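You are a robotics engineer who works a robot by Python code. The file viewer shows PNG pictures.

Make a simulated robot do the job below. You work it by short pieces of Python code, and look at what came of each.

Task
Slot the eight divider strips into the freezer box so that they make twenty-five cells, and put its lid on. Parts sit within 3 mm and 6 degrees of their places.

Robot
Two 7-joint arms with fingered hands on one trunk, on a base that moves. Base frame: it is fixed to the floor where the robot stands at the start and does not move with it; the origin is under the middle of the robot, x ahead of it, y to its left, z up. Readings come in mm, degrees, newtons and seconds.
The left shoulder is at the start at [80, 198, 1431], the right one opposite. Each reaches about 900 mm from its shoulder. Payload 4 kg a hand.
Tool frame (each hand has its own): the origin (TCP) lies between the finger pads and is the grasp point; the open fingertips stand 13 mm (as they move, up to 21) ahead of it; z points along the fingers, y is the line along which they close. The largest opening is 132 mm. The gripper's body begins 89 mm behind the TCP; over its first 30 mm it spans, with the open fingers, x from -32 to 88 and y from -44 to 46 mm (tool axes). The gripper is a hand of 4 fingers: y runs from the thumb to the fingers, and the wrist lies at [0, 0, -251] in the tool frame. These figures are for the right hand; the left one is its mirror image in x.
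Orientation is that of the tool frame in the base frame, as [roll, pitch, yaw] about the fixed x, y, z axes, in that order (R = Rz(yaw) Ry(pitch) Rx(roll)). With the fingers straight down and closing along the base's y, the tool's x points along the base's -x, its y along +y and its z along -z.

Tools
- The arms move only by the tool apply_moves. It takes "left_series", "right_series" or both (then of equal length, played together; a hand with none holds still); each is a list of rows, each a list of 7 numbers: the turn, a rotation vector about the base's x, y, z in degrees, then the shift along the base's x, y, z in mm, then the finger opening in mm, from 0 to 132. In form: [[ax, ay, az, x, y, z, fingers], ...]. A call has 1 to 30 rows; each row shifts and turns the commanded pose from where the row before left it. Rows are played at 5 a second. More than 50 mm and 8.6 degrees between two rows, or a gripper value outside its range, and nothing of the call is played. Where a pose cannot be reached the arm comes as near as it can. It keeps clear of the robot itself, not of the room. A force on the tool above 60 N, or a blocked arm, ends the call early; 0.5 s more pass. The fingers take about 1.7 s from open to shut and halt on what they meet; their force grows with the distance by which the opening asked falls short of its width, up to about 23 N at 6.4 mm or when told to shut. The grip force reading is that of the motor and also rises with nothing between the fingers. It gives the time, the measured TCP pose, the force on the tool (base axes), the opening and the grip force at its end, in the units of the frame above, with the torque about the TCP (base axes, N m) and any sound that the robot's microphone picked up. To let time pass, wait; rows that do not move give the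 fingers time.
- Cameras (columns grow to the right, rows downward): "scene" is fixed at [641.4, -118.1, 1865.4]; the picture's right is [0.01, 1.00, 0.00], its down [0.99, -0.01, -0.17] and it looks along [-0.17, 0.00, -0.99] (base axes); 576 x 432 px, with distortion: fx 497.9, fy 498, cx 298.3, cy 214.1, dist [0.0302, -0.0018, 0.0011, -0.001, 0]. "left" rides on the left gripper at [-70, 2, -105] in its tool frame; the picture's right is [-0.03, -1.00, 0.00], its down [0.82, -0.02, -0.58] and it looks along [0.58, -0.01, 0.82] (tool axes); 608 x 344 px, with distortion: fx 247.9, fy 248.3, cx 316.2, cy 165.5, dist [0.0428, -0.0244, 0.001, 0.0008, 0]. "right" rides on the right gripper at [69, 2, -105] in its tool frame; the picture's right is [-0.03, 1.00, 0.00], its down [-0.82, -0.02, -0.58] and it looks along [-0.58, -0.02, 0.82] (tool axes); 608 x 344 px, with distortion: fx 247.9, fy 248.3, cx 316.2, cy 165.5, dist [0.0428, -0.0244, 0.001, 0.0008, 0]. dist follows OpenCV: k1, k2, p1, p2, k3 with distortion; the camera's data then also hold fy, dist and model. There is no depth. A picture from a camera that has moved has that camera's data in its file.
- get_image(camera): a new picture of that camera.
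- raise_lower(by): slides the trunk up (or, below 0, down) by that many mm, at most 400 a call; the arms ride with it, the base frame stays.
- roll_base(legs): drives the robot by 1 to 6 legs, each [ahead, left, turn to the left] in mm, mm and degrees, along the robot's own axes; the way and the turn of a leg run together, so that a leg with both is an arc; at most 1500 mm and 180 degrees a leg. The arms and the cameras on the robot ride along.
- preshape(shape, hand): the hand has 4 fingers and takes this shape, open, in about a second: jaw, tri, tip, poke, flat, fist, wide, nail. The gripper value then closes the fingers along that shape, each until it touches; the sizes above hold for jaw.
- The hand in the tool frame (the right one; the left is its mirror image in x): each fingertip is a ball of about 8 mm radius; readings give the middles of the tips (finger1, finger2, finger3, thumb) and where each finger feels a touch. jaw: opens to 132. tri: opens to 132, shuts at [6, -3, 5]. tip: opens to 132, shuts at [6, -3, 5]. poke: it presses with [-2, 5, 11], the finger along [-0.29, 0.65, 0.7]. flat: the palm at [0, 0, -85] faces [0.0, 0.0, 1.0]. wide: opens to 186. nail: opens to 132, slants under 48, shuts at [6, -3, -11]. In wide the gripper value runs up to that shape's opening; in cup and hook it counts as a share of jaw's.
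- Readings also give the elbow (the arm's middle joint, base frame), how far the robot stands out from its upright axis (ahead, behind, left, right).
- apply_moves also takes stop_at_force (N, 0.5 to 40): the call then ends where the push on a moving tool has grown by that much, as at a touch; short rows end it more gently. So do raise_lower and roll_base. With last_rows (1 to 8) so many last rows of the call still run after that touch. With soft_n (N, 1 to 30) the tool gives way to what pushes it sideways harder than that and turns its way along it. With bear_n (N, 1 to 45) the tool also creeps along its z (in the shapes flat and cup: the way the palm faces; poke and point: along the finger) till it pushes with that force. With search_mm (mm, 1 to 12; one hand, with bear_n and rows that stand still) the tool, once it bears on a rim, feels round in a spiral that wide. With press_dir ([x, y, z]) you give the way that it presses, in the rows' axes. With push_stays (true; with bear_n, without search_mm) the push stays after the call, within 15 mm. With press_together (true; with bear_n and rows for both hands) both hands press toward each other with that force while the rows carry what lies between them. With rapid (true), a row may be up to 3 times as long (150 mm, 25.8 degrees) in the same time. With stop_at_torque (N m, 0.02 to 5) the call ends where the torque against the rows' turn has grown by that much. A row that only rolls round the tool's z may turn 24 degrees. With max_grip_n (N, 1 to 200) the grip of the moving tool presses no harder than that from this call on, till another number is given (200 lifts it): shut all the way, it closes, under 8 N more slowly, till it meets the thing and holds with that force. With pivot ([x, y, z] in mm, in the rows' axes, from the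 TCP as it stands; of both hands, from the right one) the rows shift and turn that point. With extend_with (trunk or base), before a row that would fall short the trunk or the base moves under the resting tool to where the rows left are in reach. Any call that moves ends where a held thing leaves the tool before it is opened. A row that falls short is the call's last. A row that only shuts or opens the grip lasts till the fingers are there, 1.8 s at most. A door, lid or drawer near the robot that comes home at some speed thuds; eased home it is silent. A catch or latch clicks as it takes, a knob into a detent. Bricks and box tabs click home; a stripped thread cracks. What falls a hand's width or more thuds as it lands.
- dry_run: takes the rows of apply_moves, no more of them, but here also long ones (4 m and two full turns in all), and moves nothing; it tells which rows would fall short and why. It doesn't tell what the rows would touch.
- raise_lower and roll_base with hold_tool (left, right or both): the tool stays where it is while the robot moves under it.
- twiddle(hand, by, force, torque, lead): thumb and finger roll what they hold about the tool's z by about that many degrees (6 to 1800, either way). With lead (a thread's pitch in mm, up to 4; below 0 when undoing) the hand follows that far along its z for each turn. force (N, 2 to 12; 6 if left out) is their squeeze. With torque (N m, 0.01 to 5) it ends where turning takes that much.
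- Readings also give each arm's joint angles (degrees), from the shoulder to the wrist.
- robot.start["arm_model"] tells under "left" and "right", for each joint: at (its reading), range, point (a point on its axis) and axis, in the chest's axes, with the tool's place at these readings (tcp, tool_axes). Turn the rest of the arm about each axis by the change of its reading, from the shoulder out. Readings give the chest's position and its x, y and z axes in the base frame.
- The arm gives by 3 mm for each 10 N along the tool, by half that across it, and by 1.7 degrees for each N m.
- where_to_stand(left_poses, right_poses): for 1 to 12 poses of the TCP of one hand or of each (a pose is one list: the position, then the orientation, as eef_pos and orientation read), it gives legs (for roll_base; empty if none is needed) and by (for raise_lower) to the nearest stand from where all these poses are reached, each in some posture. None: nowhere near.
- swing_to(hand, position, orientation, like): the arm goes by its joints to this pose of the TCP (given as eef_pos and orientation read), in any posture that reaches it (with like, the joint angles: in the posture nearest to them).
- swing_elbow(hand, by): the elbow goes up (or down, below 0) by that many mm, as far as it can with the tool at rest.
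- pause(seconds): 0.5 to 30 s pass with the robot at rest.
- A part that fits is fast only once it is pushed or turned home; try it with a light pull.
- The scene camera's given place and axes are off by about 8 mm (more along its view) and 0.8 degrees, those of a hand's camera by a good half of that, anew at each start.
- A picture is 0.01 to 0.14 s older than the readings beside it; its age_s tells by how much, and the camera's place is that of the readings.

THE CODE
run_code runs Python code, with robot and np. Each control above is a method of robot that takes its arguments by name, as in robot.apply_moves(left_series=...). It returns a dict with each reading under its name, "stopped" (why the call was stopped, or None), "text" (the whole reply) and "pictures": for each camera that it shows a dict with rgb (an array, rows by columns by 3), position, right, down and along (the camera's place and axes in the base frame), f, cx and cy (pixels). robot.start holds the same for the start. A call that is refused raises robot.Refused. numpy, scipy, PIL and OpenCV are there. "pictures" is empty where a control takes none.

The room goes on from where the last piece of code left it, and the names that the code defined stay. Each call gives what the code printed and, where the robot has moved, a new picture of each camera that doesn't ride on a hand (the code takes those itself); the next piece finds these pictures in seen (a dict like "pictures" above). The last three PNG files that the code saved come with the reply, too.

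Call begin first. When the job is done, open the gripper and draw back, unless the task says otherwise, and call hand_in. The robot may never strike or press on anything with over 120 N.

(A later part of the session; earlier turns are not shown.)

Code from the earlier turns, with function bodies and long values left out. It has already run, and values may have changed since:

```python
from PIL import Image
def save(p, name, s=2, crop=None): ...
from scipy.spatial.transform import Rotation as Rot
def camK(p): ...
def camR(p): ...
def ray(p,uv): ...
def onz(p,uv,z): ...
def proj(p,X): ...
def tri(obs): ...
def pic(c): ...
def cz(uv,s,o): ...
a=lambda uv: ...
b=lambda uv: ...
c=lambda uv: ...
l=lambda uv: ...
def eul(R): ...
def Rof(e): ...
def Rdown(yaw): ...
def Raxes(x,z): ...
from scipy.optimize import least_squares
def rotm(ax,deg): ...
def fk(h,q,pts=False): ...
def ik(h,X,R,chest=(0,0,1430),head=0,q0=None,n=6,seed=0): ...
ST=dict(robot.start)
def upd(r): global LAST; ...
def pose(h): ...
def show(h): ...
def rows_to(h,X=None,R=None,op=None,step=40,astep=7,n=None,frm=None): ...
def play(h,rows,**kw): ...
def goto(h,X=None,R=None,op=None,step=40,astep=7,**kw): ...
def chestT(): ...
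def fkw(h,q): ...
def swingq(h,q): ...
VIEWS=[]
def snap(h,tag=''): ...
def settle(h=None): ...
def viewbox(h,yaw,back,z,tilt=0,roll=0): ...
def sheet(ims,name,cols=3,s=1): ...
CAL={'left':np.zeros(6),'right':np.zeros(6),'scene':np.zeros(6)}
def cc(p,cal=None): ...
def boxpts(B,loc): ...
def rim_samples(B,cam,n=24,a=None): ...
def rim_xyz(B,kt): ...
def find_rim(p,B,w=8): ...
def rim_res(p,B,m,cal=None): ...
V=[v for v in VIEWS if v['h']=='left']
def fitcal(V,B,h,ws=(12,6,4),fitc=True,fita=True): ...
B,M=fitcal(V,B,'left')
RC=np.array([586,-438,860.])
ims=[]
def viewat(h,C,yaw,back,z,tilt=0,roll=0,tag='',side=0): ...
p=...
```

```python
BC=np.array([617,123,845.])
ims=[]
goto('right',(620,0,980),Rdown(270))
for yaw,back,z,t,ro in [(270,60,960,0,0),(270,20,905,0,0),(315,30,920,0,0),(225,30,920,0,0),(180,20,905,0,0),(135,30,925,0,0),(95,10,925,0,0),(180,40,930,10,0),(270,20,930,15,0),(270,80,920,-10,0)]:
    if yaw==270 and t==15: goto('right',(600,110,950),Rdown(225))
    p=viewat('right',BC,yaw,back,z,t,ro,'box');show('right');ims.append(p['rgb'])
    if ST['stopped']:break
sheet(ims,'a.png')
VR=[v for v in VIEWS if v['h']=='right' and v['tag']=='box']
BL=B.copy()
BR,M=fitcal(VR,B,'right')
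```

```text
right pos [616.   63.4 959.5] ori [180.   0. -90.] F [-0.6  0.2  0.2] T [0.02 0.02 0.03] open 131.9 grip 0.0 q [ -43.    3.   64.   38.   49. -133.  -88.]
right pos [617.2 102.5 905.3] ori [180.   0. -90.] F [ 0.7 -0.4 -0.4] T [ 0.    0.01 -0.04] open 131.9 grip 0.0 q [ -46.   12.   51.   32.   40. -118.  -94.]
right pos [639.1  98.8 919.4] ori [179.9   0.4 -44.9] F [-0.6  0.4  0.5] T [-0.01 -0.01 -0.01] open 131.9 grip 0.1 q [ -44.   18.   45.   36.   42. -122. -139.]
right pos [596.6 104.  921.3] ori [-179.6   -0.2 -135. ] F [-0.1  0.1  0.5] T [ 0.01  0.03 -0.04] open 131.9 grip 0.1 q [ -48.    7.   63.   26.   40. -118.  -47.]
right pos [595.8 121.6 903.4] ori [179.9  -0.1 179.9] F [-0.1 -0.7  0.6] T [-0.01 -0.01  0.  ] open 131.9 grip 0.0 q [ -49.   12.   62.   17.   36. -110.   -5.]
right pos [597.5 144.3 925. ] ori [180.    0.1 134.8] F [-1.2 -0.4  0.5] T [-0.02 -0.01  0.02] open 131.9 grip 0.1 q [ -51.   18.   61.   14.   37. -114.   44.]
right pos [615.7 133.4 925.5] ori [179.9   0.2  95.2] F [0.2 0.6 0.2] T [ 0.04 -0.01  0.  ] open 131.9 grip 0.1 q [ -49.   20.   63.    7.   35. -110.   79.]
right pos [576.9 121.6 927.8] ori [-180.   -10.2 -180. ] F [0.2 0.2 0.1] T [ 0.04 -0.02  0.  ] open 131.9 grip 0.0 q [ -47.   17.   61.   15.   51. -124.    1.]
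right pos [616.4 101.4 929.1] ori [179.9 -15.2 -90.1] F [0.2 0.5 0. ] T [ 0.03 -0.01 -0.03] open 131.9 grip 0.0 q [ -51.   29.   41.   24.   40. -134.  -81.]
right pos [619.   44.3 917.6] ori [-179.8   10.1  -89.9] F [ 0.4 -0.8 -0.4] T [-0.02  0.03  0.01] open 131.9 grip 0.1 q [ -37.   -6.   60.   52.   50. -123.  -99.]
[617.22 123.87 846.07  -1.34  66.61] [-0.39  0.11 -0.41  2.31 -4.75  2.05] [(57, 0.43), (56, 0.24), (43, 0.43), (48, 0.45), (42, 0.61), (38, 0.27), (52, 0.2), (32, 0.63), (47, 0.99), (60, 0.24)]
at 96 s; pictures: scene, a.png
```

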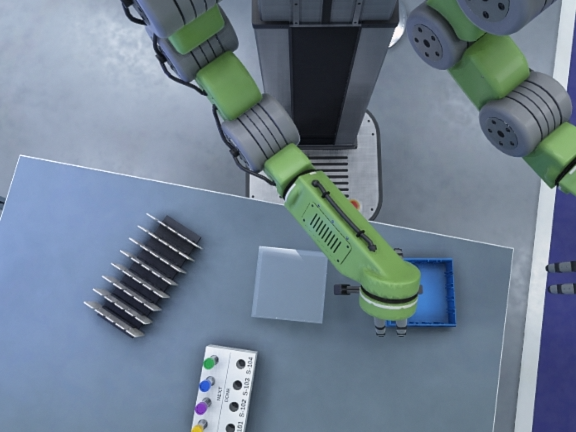

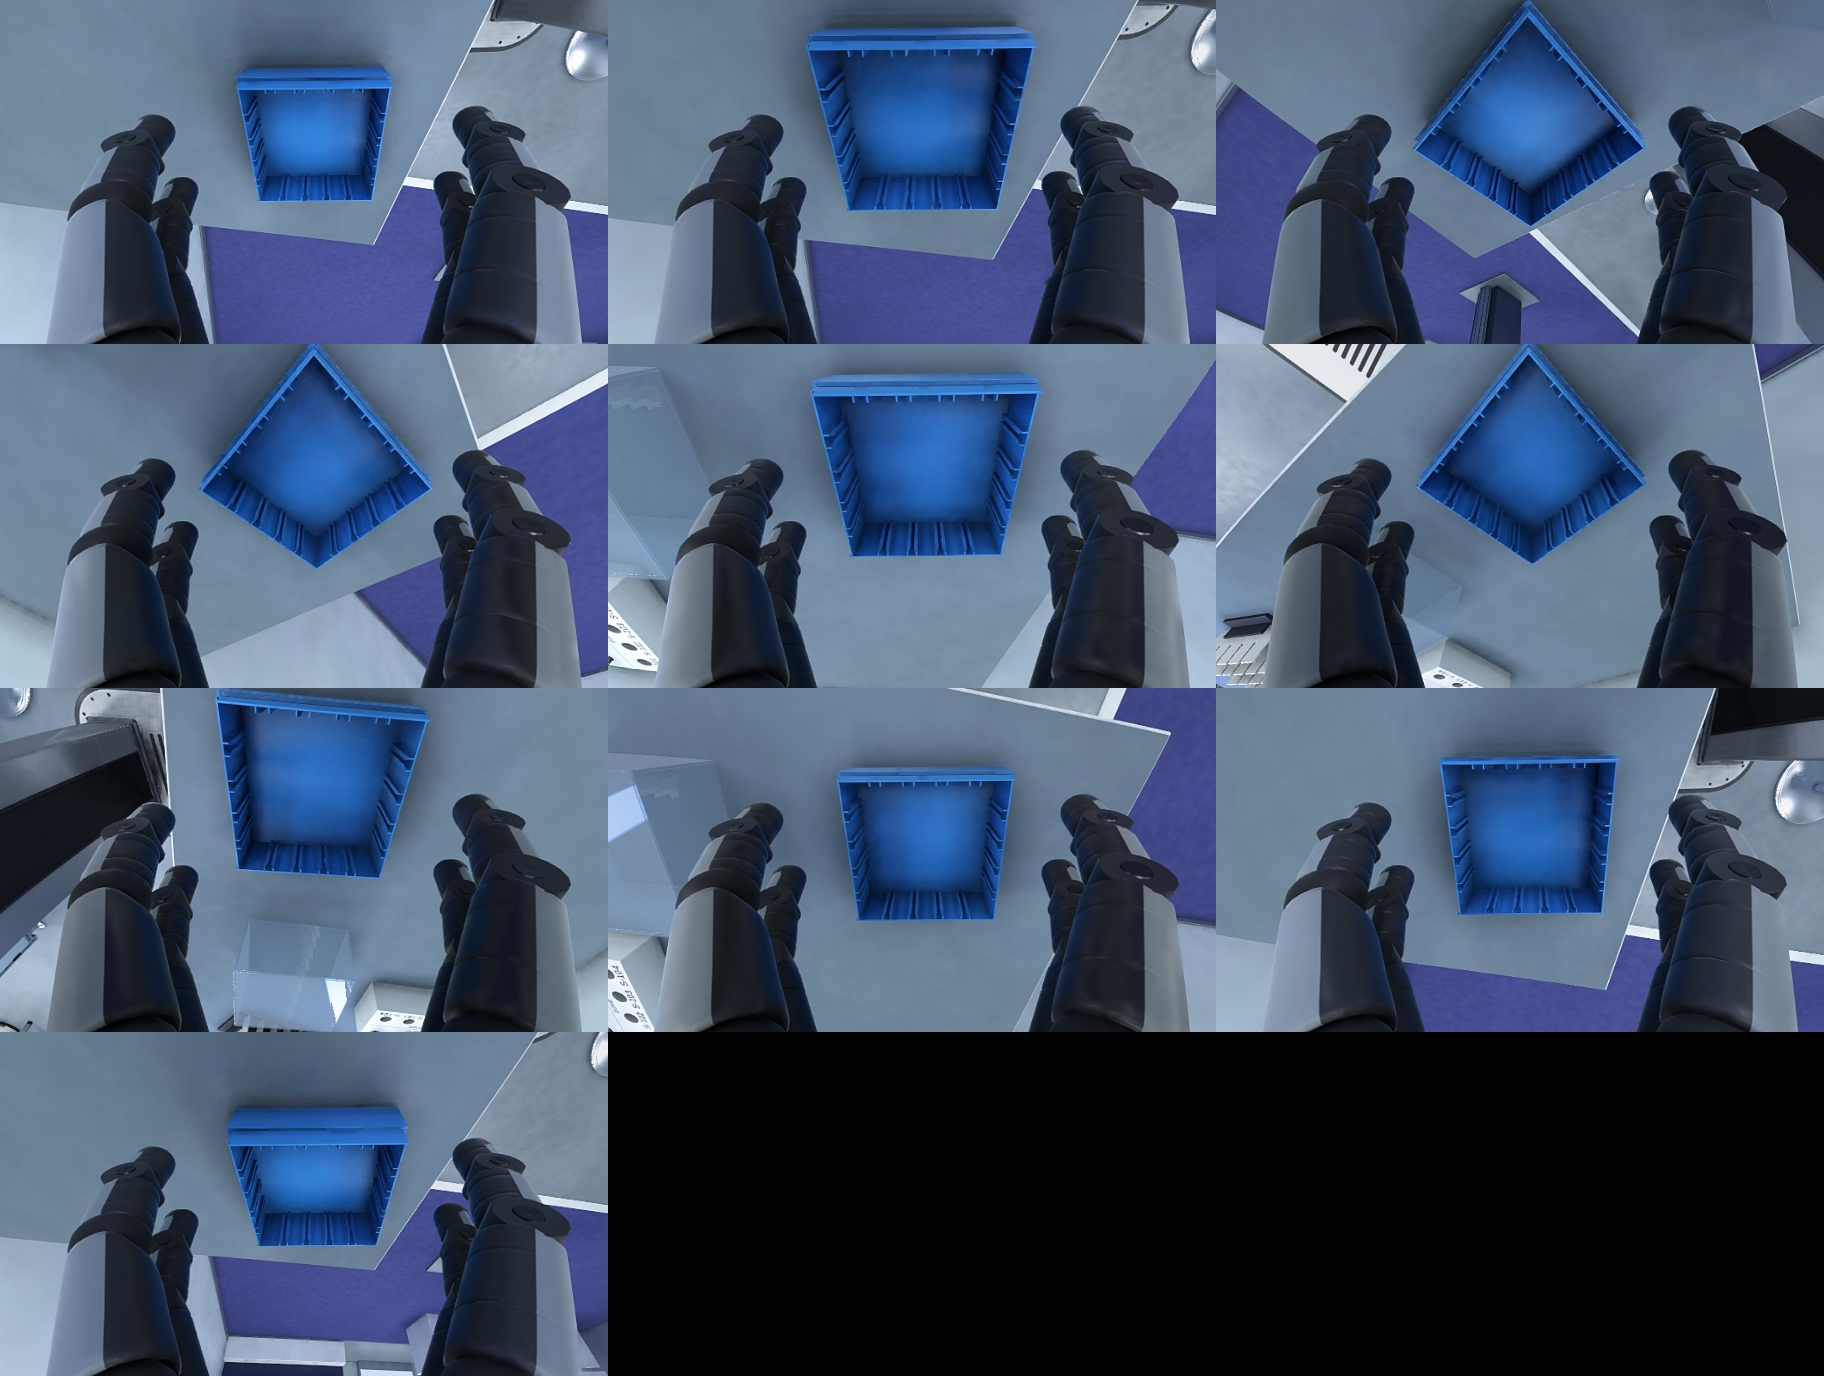

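```python
from PIL import ImageDraw
def overlay(p,name,s=3,crop=None,pts=(),lines=(),circ=(),ret=False):
    im=Image.fromarray(p['rgb']);crop=crop or (0,0,im.width,im.height)
    im=im.crop(crop);im=im.resize((int(im.width*s),int(im.height*s)),Image.BICUBIC);d=ImageDraw.Draw(im);q=cc(p)
    T=lambda u:(u+.5-np.array(crop[:2]))*s-.5
    for X in pts:
        u=T(proj(q,X)[0]);d.ellipse([u[0]-2,u[1]-2,u[0]+2,u[1]+2],fill=(255,0,0))
    for L in lines:
        L=np.array(L,float);P=np.vstack([np.linspace(L[i],L[i+1],8) for i in range(len(L)-1)])
        d.line([tuple(u) for u in T(proj(q,P))],fill=(255,0,0),width=1)
    for X,r in circ:
        v=X-q['position'];dist=np.linalg.norm(v);v/=dist;a_=np.cross(v,[1,0.3,0.2]);a_/=np.linalg.norm(a_);b_=np.cross(v,a_)
        th=np.linspace(0,2*np.pi,40);P=X+r*(np.cos(th)[:,None]*a_+np.sin(th)[:,None]*b_)
        d.line([tuple(u) for u in T(proj(q,P))],fill=(255,0,0),width=1)
    if ret:return np.array(im)
    im.save(name)
for p,n in((V[0],'a.png'),(VR[1],'b.png')):
    tips=np.array(ST[p['h']+'_fingertips'])@p['R'].T+p['tcp']
    overlay(p,n,4,(90,80,540,230),circ=[(t,8) for t in tips])
```

```text
at 96 s; pictures: a.png, b.png
```

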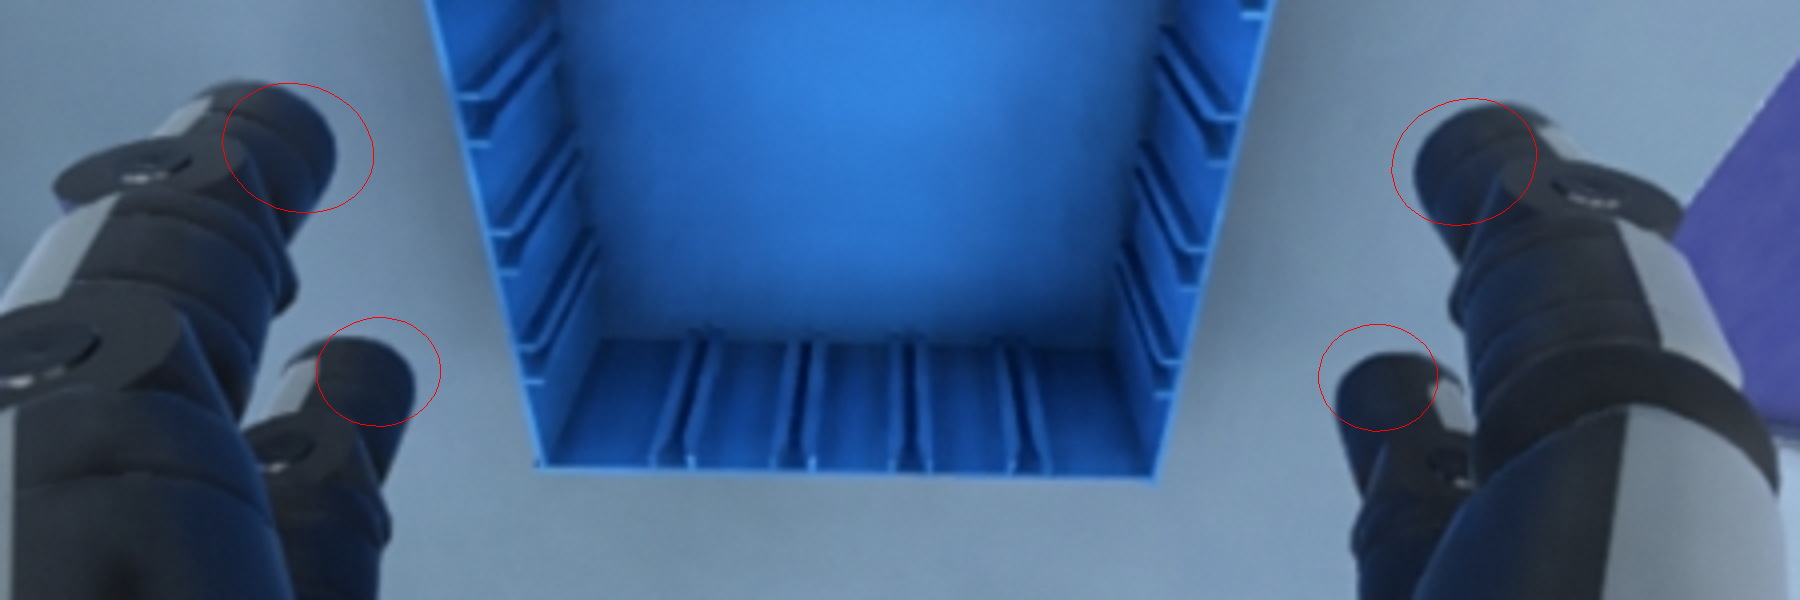

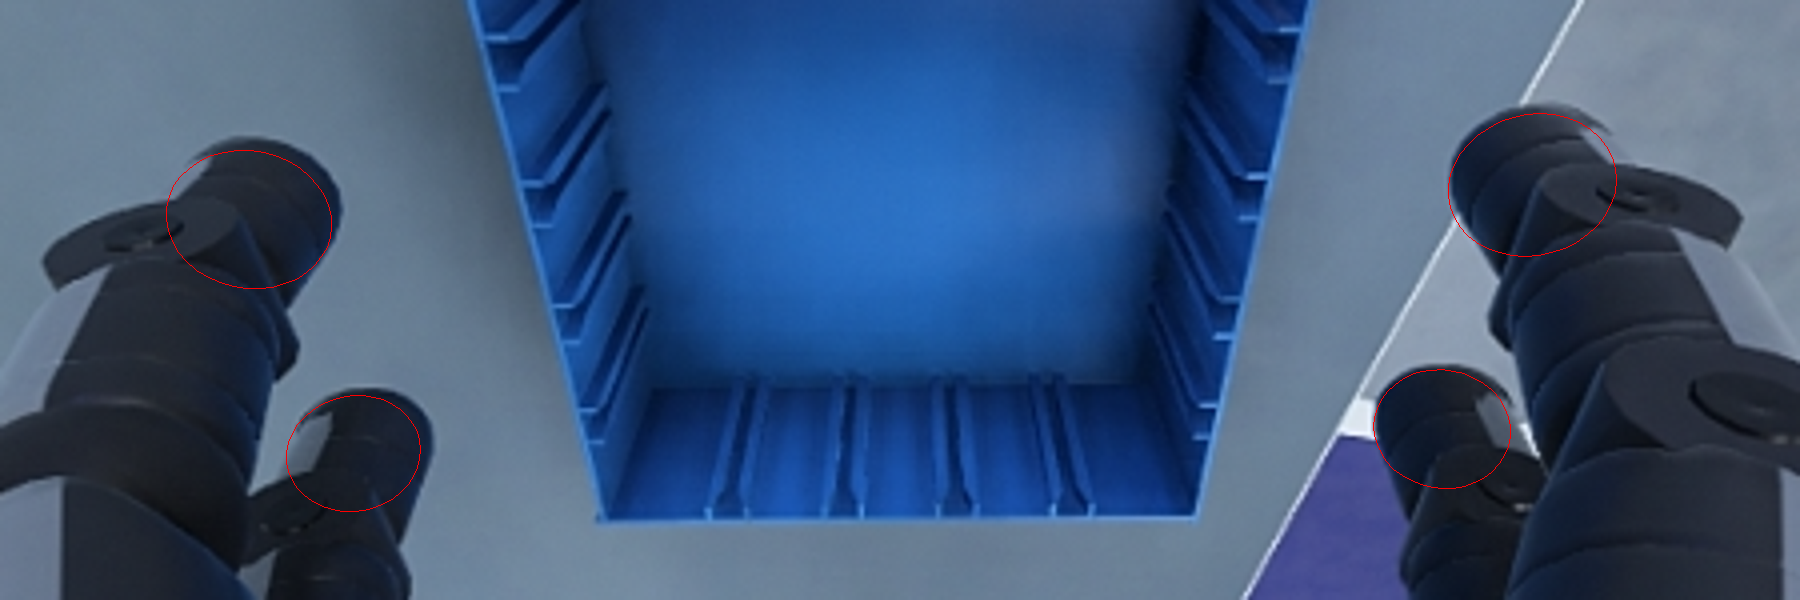

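```python
TIPOBS={'left':[(336,80),(415,337),(1415,102),(1337,352)],'right':[(342,137),(433,388),(1451,103),(1374,364)]}
TIPS={h:np.array(robot.start[h+'_fingertips']) for h in('left','right')}
def tipres(p,cal,r=8):
    q=cc(p,cal);out=[]
    tips=TIPS[p['h']]@p['R'].T+p['tcp'];E=[]
    for X in tips:
        v=X-q['position'];v/=np.linalg.norm(v);a_=np.cross(v,[1,0.3,0.2]);a_/=np.linalg.norm(a_);b_=np.cross(v,a_)
        th=np.linspace(0,2*np.pi,120);u=proj(q,X+r*(np.cos(th)[:,None]*a_+np.sin(th)[:,None]*b_))
        E.append((u[:,0].max() if u[:,0].mean()<316 else u[:,0].min(),u[:,1].min()))
    E=np.array(E)
    for o in TIPOBS[p['h']]:
        o=cz(o,4,(90,80));j=np.argmin(np.linalg.norm(E-o,axis=1));out+=list(E[j]-o)
    return np.array(out)
ML=[find_rim(p,BL,4) for p in V];MR=[find_rim(p,BR,4) for p in VR]
def f(x):
    Bx=x[:5];cl=x[5:11];cr=x[11:17]
    return np.r_[np.concatenate([rim_res(p,Bx,m,cl) for p,m in zip(V,ML)]+[rim_res(p,Bx,m,cr) for p,m in zip(VR,MR)])*.25,tipres(V[0],cl,x[17])*.6,tipres(VR[1],cr,x[17])*.6,cl[:3]/.5,cr[:3]/.5,cl[3:]/4,cr[3:]/4]
s=least_squares(f,np.r_[BR,CAL['left'],CAL['right'],8.])
print(s.x);B=s.x[:5].copy();CAL['left']=s.x[5:11].copy();CAL['right']=s.x[11:17].copy()
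print(tipres(V[0],CAL['left'],s.x[17]),tipres(VR[1],CAL['right'],s.x[17]))
for p,m in list(zip(V,ML))+list(zip(VR,MR)):
    s=least_squares(lambda x:np.r_[rim_res(p,np.r_[x,B[4]],m),(x[2]-B[2])*2],B[:4],loss='soft_l1',f_scale=.3);print(p['h'],round(eul(p['R'])[2]),s.x-B[:4],np.sqrt(np.mean(s.fun**2)).round(2))
```

```text
[617.05 123.62 847.19  -0.99  66.04   0.26   0.05  -0.31   4.22  -1.82
  -0.74  -0.55  -0.26  -0.25   0.8   -3.77   2.33   8.36]
[ 1.74  1.41  0.69 -1.41 -0.08  0.71 -0.63 -2.53] [-0.81  0.39 -2.01 -0.2  -0.06  0.96  0.28  0.  ]
left 0 [ 1.12  0.47 -0.61 -0.  ] 0.24
left 0 [ 0.81  0.37 -1.22  0.11] 0.32
left -45 [-0.04 -0.23  0.    0.12] 0.13
left -85 [-0.8  -1.97 -0.6   0.09] 0.21
left -20 [ 0.94 -0.35  0.11  0.03] 0.29
left 40 [ 1.63  0.91 -0.    0.17] 0.14
left 90 [ 0.32 -1.33  0.03  0.18] 0.12
left 135 [ 0.21 -2.25  0.    0.26] 0.08
left 175 [-0.24 -0.13 -0.18  0.03] 0.17
left 90 [-0.39 -0.67 -0.29  0.28] 0.14
left 0 [-1.12 -0.68 -0.18  0.07] 0.16
right -90 [ 0.09 -1.    0.1   0.04] 0.11
right -90 [0.46 0.26 0.12 0.1 ] 0.1
right -45 [ 0.84 -0.11  0.   -0.11] 0.08
right -135 [ 0.21  0.89  0.   -0.08] 0.08
right 180 [ 0.24 -0.69  0.12 -0.02] 0.15
right 135 [0.19 0.64 0.   0.01] 0.1
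right 95 [-0.32  0.18 -0.03 -0.06] 0.1
right -180 [-0.28 -0.81 -0.06 -0.05] 0.1
right -90 [-0.95  0.75  0.14 -0.04] 0.22
right -90 [ 0.15 -0.7   0.45 -0.14] 0.18
at 96 s; pictures: none, as the robot has not moved
```

```python
VK=[v for v in VIEWS if v['tag']=='rack']
print(len(VK))
save(VK[0],'a.png',4,(130,0,530,220))
save(VK[2],'b.png',4,(210,0,608,220))
save(VK[4],'c.png',4,(170,0,470,280))
```

```text
5
at 96 s; pictures: a.png, b.png, c.png
```

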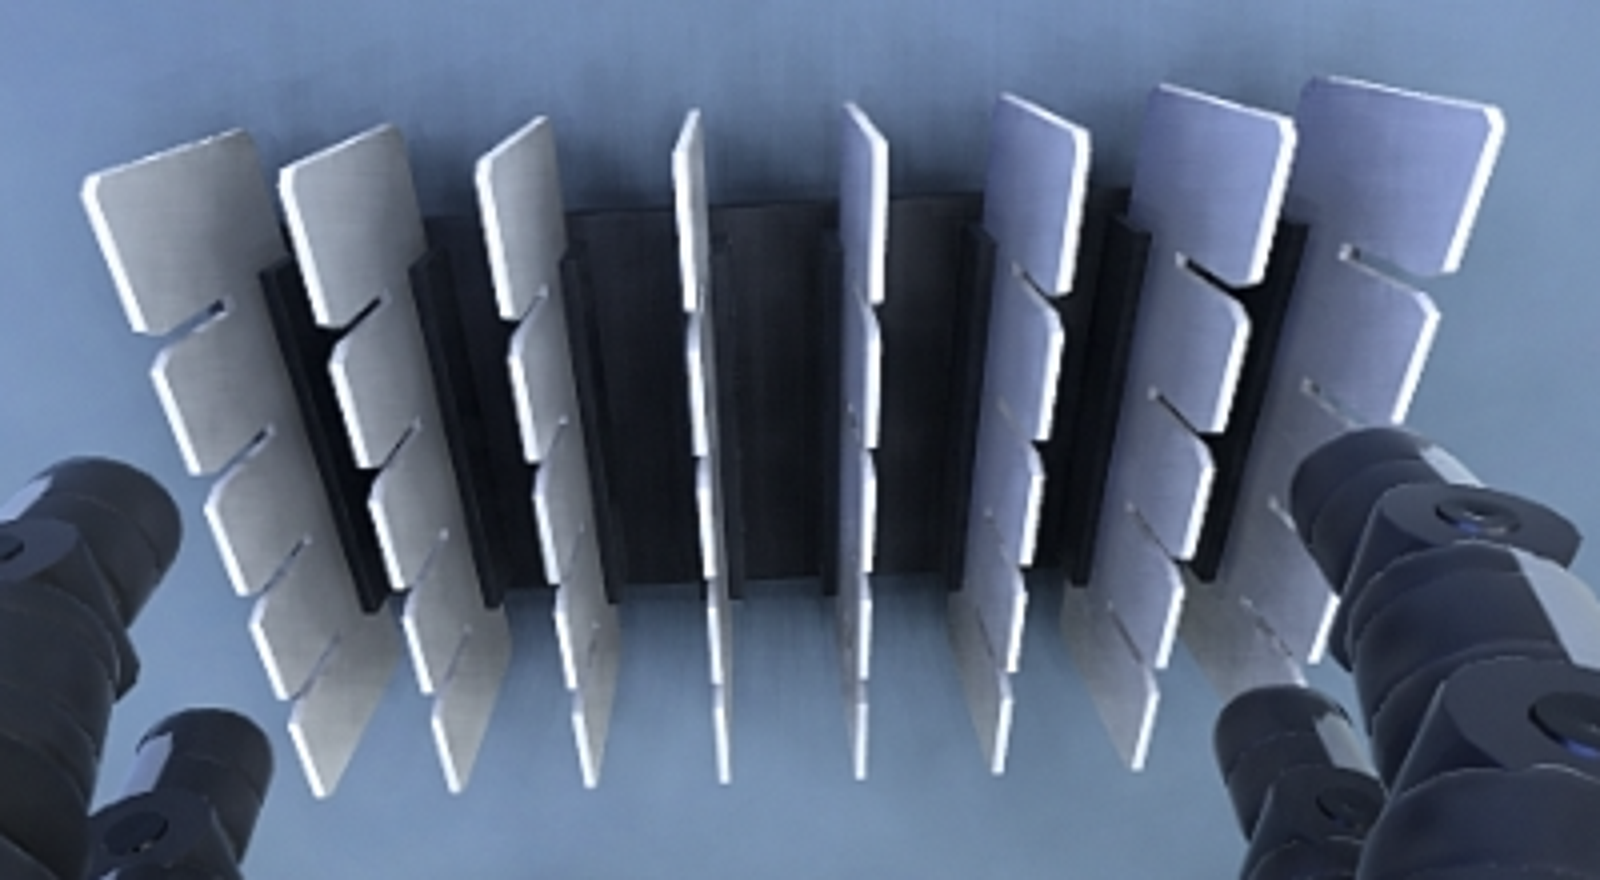

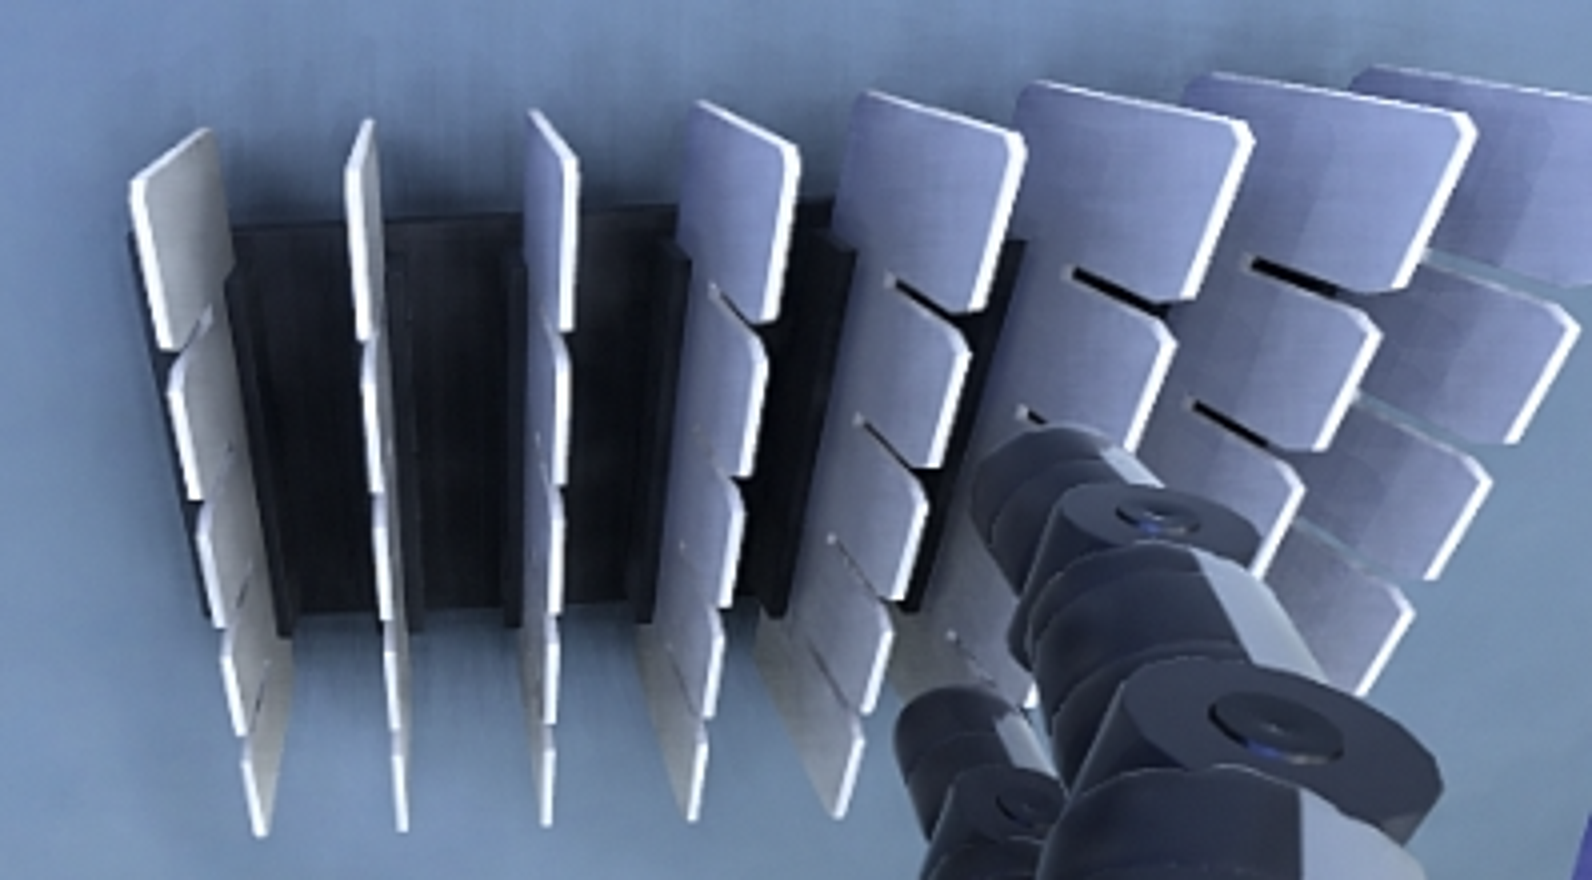

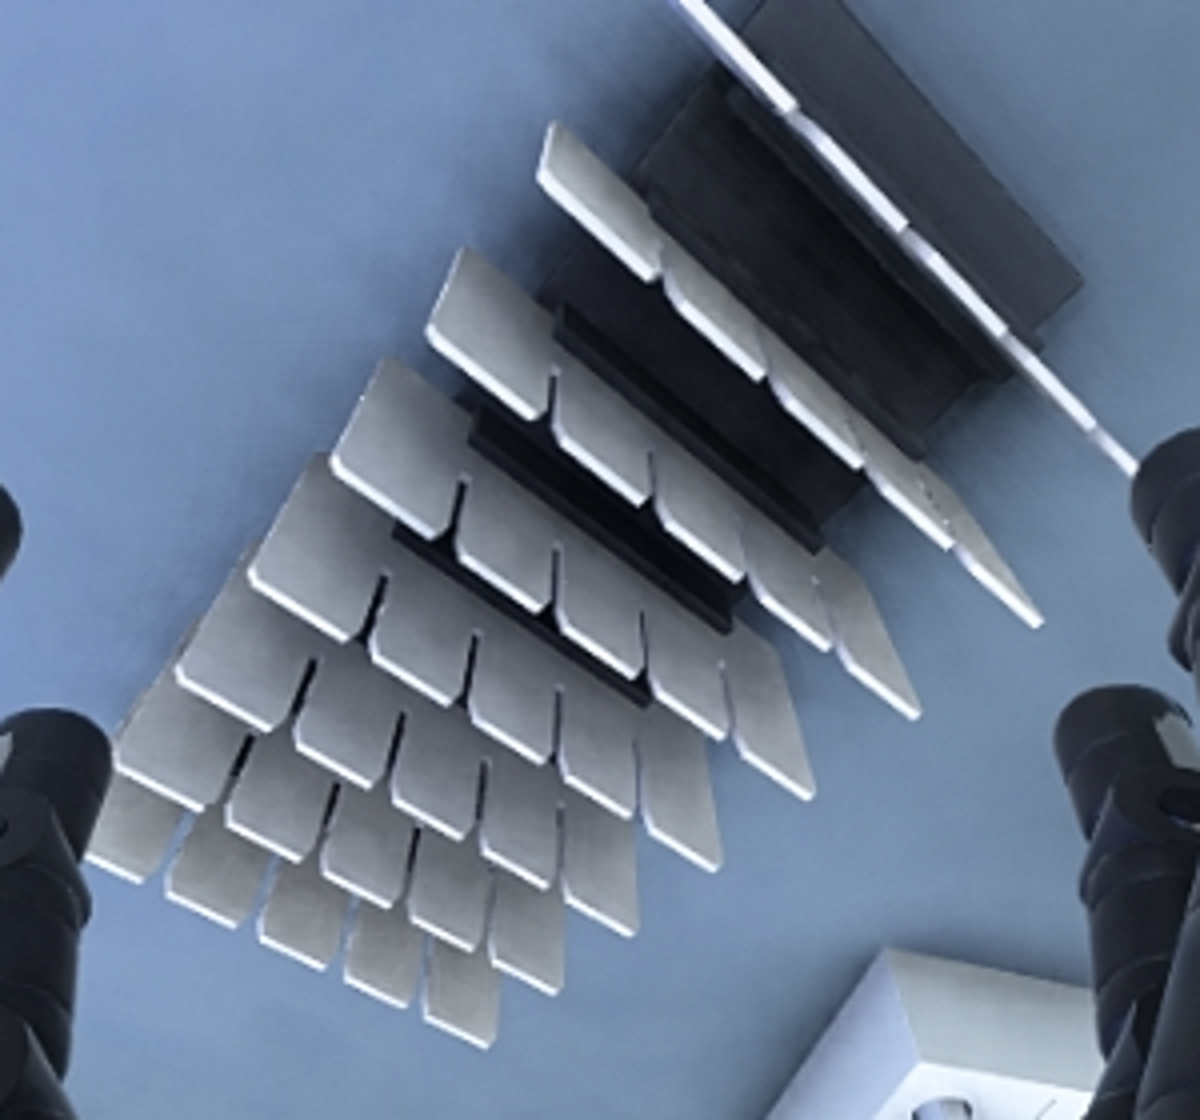

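```python
a=lambda uv:cz(uv,4,(130,0)); b=lambda uv:cz(uv,4,(210,0)); c=lambda uv:cz(uv,4,(170,0))
q0,q2,q4=cc(VK[0]),cc(VK[2]),cc(VK[4])
# far end of top flat, strips 8..4
far0=[(321,797),(456,793),(591,787),(725,783),(861,779),(997,774),(1137,771)]
far2=[(261,836),(402,831),(546,826),(693,822),(840,818)]
far4=[(487,1047),(555,994),(632,935),(717,871),(811,799),(917,717),(1039,625)]
near0=[(90,192),(288,185),(485,172),(682,165),(881,155),(1081,144),(1287,133),(1497,122)]
near2=[(136,190),(353,177),(571,170),(791,160),(1017,149),(1245,140),(1469,131)]
PF=[];PN=[]
for i in range(7):
    ob=[(q0,a(far0[i])),(q4,c(far4[i]))]+([(q2,b(far2[i]))] if i<5 else [])
    X,e=tri(ob);PF.append(X);X2,e2=tri([(q0,a(near0[i])),(q2,b(near2[i]))]);PN.append(X2)
    d=X-X2
    print(8-i,X,np.abs(e).max().round(1),X2,np.abs(e2).max().round(1),'mid',(X+X2)/2,'len',np.linalg.norm(d).round(1),np.degrees(np.arctan2(d[1],d[0])).round(1))
# strip 4 bottom near corner, slot root
print(tri([(q0,a((850,104))),(q2,b((870,93)))]),tri([(q0,a((240,130))),(q2,b((203,130)))]))
print('slot root s2',tri([(q0,a((1181,259))),(q2,b((1248,261)))]))
print('rack wall top',tri([(q0,a((1140,233))),(q4,c((650,205)))]))
```

```text
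8 [ 695.36 -446.42  865.57] 0.7 [ 629.6  -549.24  862.27] 0.4 mid [ 662.48 -497.83  863.92] len 122.1 57.4
7 [ 670.69 -430.06  865.54] 0.8 [ 604.   -532.66  862.23] 0.1 mid [ 637.34 -481.36  863.89] len 122.4 57.0
6 [ 645.74 -413.45  865.27] 0.8 [ 578.47 -516.09  862.26] 1.2 mid [ 612.11 -464.77  863.76] len 122.8 56.8
5 [ 620.52 -397.09  865.74] 0.8 [ 553.29 -499.38  862.6 ] 1.3 mid [ 586.9  -448.24  864.17] len 122.4 56.7
4 [ 595.49 -380.8   865.98] 0.8 [ 528.02 -482.9   863.46] 1.6 mid [ 561.75 -431.85  864.72] len 122.4 56.5
3 [ 569.74 -365.43  866.7 ] 0.4 [ 503.39 -466.9   865.09] 1.9 mid [ 536.57 -416.16  865.89] len 121.3 56.8
2 [ 544.68 -349.6   867.57] 0.3 [ 478.4  -450.68  865.49] 1.7 mid [ 511.54 -400.14  866.53] len 120.9 56.7
(array([ 526.99, -483.99,  808.01]), [array([-0.05,  1.01]), array([ 0.21, -1.09])]) (array([ 629.67, -550.53,  803.28]), [array([0.25, 1.27]), array([-0.12, -1.37])])
slot root s2 (array([ 490.97, -429.9 ,  834.63]), [array([-0.22,  1.13]), array([ 0.39, -1.22])])
rack wall top (array([ 490.12, -430.1 ,  809.8 ]), [array([ 0.08, -0.38]), array([0.23, 0.28])])
at 96 s; pictures: none, as the robot has not moved
```

```python
SC={8:(662.5,-497.8),7:(637.3,-481.4),6:(612.1,-464.8),5:(586.9,-448.2),4:(561.8,-431.9),3:(536.6,-416),2:(511.5,-400),1:(486.5,-383.5)}
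SZ=864.5;SYAW=236.8
def fine(h,X,R,tol=.35,atol=.15,n=4,**kw):
    for i in range(n):
        x,r=pose(h);e=np.linalg.norm(np.array(X)-x);ae=np.degrees(np.linalg.norm(Rot.from_matrix(R@r.T).as_rotvec()))
        if e<tol and ae<atol:break
        rows=rows_to(h,X,R);rows+= [[0]*6+[rows[-1][6]]]
        r_=play(h,rows,**kw)
        if r_.get('stopped'):break
    x,r=pose(h);return x-np.array(X)
def hand(h,op,**kw): return play(h,[[0]*6+[op]],**kw)
goto('right',(620,20,975),Rdown(270),op=12)
goto('right',(640,-250,980),Rdown(250))
Rp=Rdown(SYAW)
X=np.r_[SC[8],SZ+25]+Rp[:,0]*12.7
goto('right',X+[0,0,70],Rp)
print(fine('right',X,Rp));show('right');print(ST['right_fingertips'])
p=snap('right','hover')
def stripline(C,R,L=122):
    C=np.array(C,float);return [C-R[:,0]*L/2,C+R[:,0]*L/2]
overlay(p,'a.png',2.5,lines=[stripline(np.r_[SC[k],SZ],Rp) for k in (8,7,6)],circ=[(t,8) for t in np.array(ST['right_fingertips'])@p['R'].T+p['tcp']])
```

```text
[ 0.35  0.13 -0.5 ]
right pos [ 655.9 -508.3  889. ] ori [ 179.9    0.2 -122.8] F [-0.5  0.7 -0.3] T [-0.02 -0.03  0.  ] open 12.6 grip 0.1 q [  32.   -0.   52.   48.   44. -124. -136.]
[[18.4, 13.8, 5.4], [-18.0, 13.8, 5.1], [-18.6, -14.5, 5.2], [17.8, -13.5, 5.3]]
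at 105 s; pictures: scene, a.png
```

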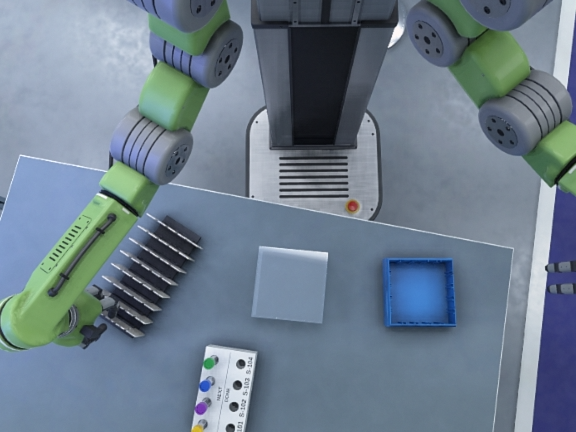

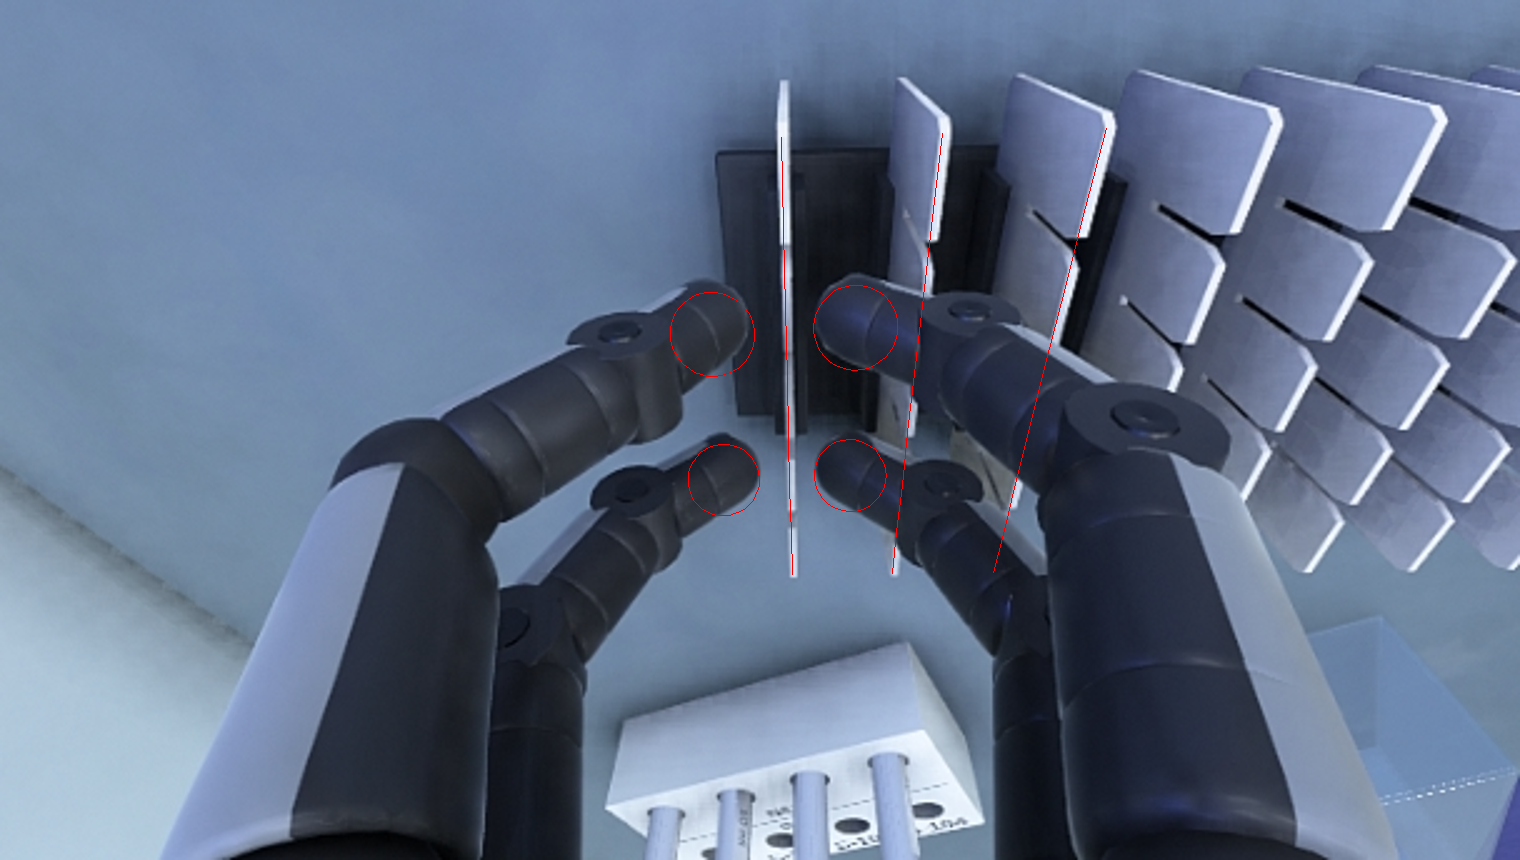

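```python
def toolcam(p):
    q=cc(p);R=p['R'];q=dict(q);q['position']=R.T@(q['position']-p['tcp'])
    for k in('right','down','along'):q[k]=R.T@q[k]
    return q
qt=toolcam(p);q2=dict(qt);q2['position']=qt['position']+[36,0,0]
z=lambda uv:cz(uv,2.5,(0,0))
print(qt['position'])
print('distal joint R',tri([(qt,z((968,312))),(q2,z((945,485)))]))
print('distal joint L',tri([(qt,z((620,330))),(q2,z((630,490)))]))
def onx(q,uv,x):
    d=ray(q,uv)[0];return q['position']+d*(x-q['position'][0])/d[0]
print('mid joint',onx(qt,z((1145,415)),29), 'disc edge',onx(qt,z((920,312)),27),onx(qt,z((1018,315)),27))
print(robot.dry_run(right_series=[[0,0,0,0,0,-25,12]])['text'])
save(p,'a.png',6,(220,90,470,240))
```

```text
[  72.74    2.35 -101.17]
distal joint R (array([ 29.19,  29.95, -11.35]), [array([0.74, 0.06]), array([-0.61, -0.09])])
distal joint L (array([ 24.66, -29.9 ,  -5.5 ]), [array([-5.31,  0.12]), array([ 4.42, -0.4 ])])
mid joint [ 29.    43.76 -39.99] disc edge [27.   23.22 -6.25] [27.   38.76 -8.37]
every row is in reach
right fingertips at the last pose, as now bent (base frame): [[634.0, -517.0, 859.0], [654.0, -487.0, 860.0], [677.0, -502.0, 859.0], [657.0, -532.0, 859.0]]
at 105 s; pictures: scene, a.png
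```

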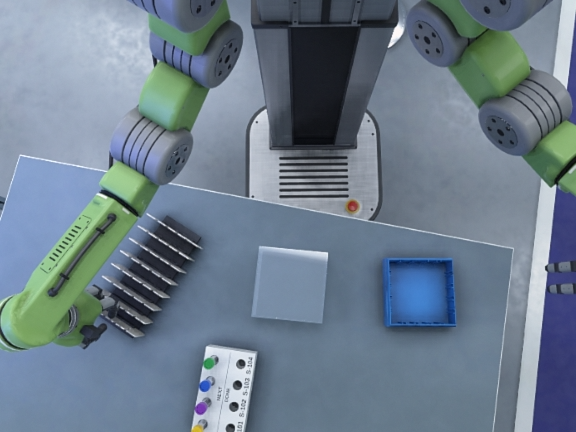

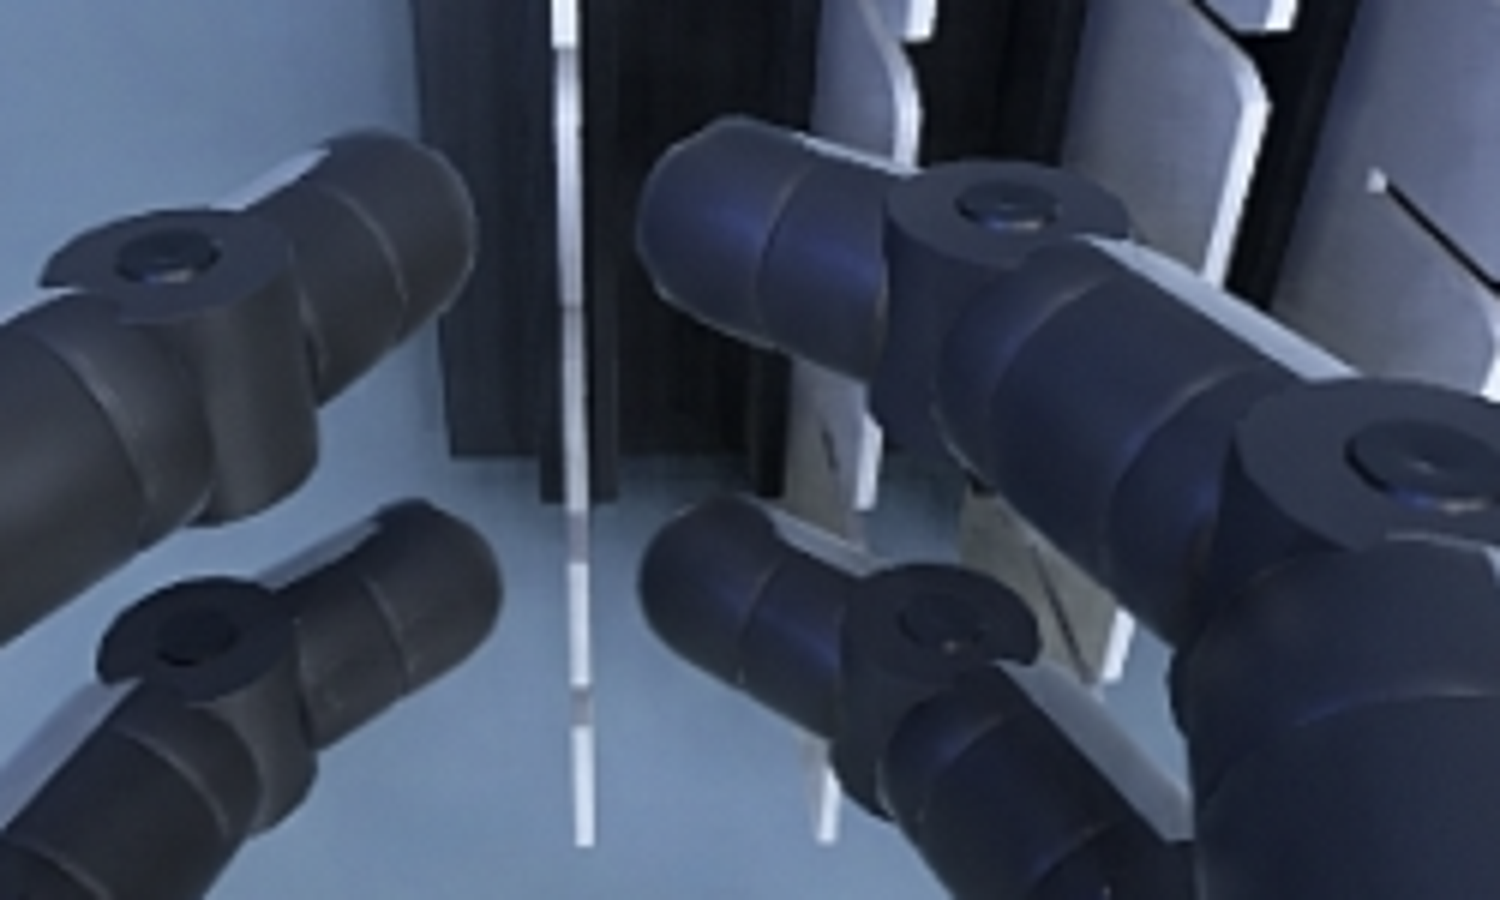

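```python
hand('right',8)
X=np.r_[SC[8],SZ-0.5]+Rp[:,0]*12.7
goto('right',X+[0,0,12],Rp,step=10);print(fine('right',X+[0,0,12],Rp));show('right')
goto('right',X,Rp,step=3,stop_at_force=2.5);settle();show('right');print(ST['right_mean force'],ST['right_fingertips'])
p=snap('right','pre')
overlay(p,'a.png',4,(180,0,480,280),lines=[stripline(np.r_[SC[k],SZ],Rp) for k in (8,7,6)])
print(LAST['text'])
```

```text
[-1.45 -1.57  1.2 ]
right pos [ 654.1 -510.   877.2] ori [ 179.8    0.1 -123.2] F [-0.5  0.5 -1.1] T [-0.01  0.01  0.02] open 8.3 grip 0.1 q [  32.   -0.   51.   47.   41. -120. -137.]
right pos [ 656.3 -507.6  865.5] ori [-179.6   -0.1 -123.3] F [-0.3  0.3  0.9] T [ 0.05  0.03 -0.01] open 8.4 grip 0.1 q [  31.    0.   49.   47.   39. -117. -139.]
[0.07, 0.64, 1.86] [[17.7, 12.1, 4.9], [-17.4, 11.8, 5.1], [-18.0, -11.5, 5.0], [17.8, -11.3, 4.3]]
time: 110.7
left_eef_pos: [599.7, 397.6, 978.8]
left_orientation: [-180.0, 0.2, 0.1]
left_wrist_force: [0.2, 0.3, 0.2]
left_mean force: [-0.2, -0.02, -0.11]
left_ft_torque: [0.02, -0.01, -0.02]
left_opening: 132.0
left_finger_force: 0.1
left_shape: jaw
left_fingertips: [[-17.8, 73.4, 4.6], [18.0, 74.2, 5.4], [17.8, -74.3, 5.6], [-17.7, -74.4, 4.7]]
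left_joint angles: [38.9, -12.9, 78.0, 43.1, 52.8, -138.5, -76.0]
left_elbow: [361.9, 208.2, 1171.3]
right_eef_pos: [656.3, -507.6, 865.5]
right_orientation: [-179.6, -0.1, -123.3]
right_wrist_force: [-0.3, 0.3, 0.9]
right_mean force: [0.07, 0.64, 1.86]
right_ft_torque: [0.05, 0.03, -0.01]
right_opening: 8.4
right_finger_force: 0.1
right_shape: jaw
right_fingertips: [[17.7, 12.1, 4.9], [-17.4, 11.8, 5.1], [-18.0, -11.5, 5.0], [17.8, -11.3, 4.3]]
right_touch: [[17.4, 31.3, -1.1], [-17.6, 30.6, -1.0], -, -]
right_joint angles: [31.3, 0.2, 48.7, 46.8, 39.3, -117.3, -138.8]
right_elbow: [391.2, -347.1, 1123.7]
trunk travel left (down, up): [-786.0, 54.0]
robot x, y, heading: [185.9, -69.0, 0.0]
stands out: [535.0, 275.0, 552.0, 520.0]
chest position: [185.2, -70.9, 1373.1]
chest axes: [[1.0, -0.0014, -0.0018], [0.0014, 1.0, -0.0002], [0.0018, 0.0002, 1.0]]
stops so far: 5
at 111 s; pictures: scene, a.png
```

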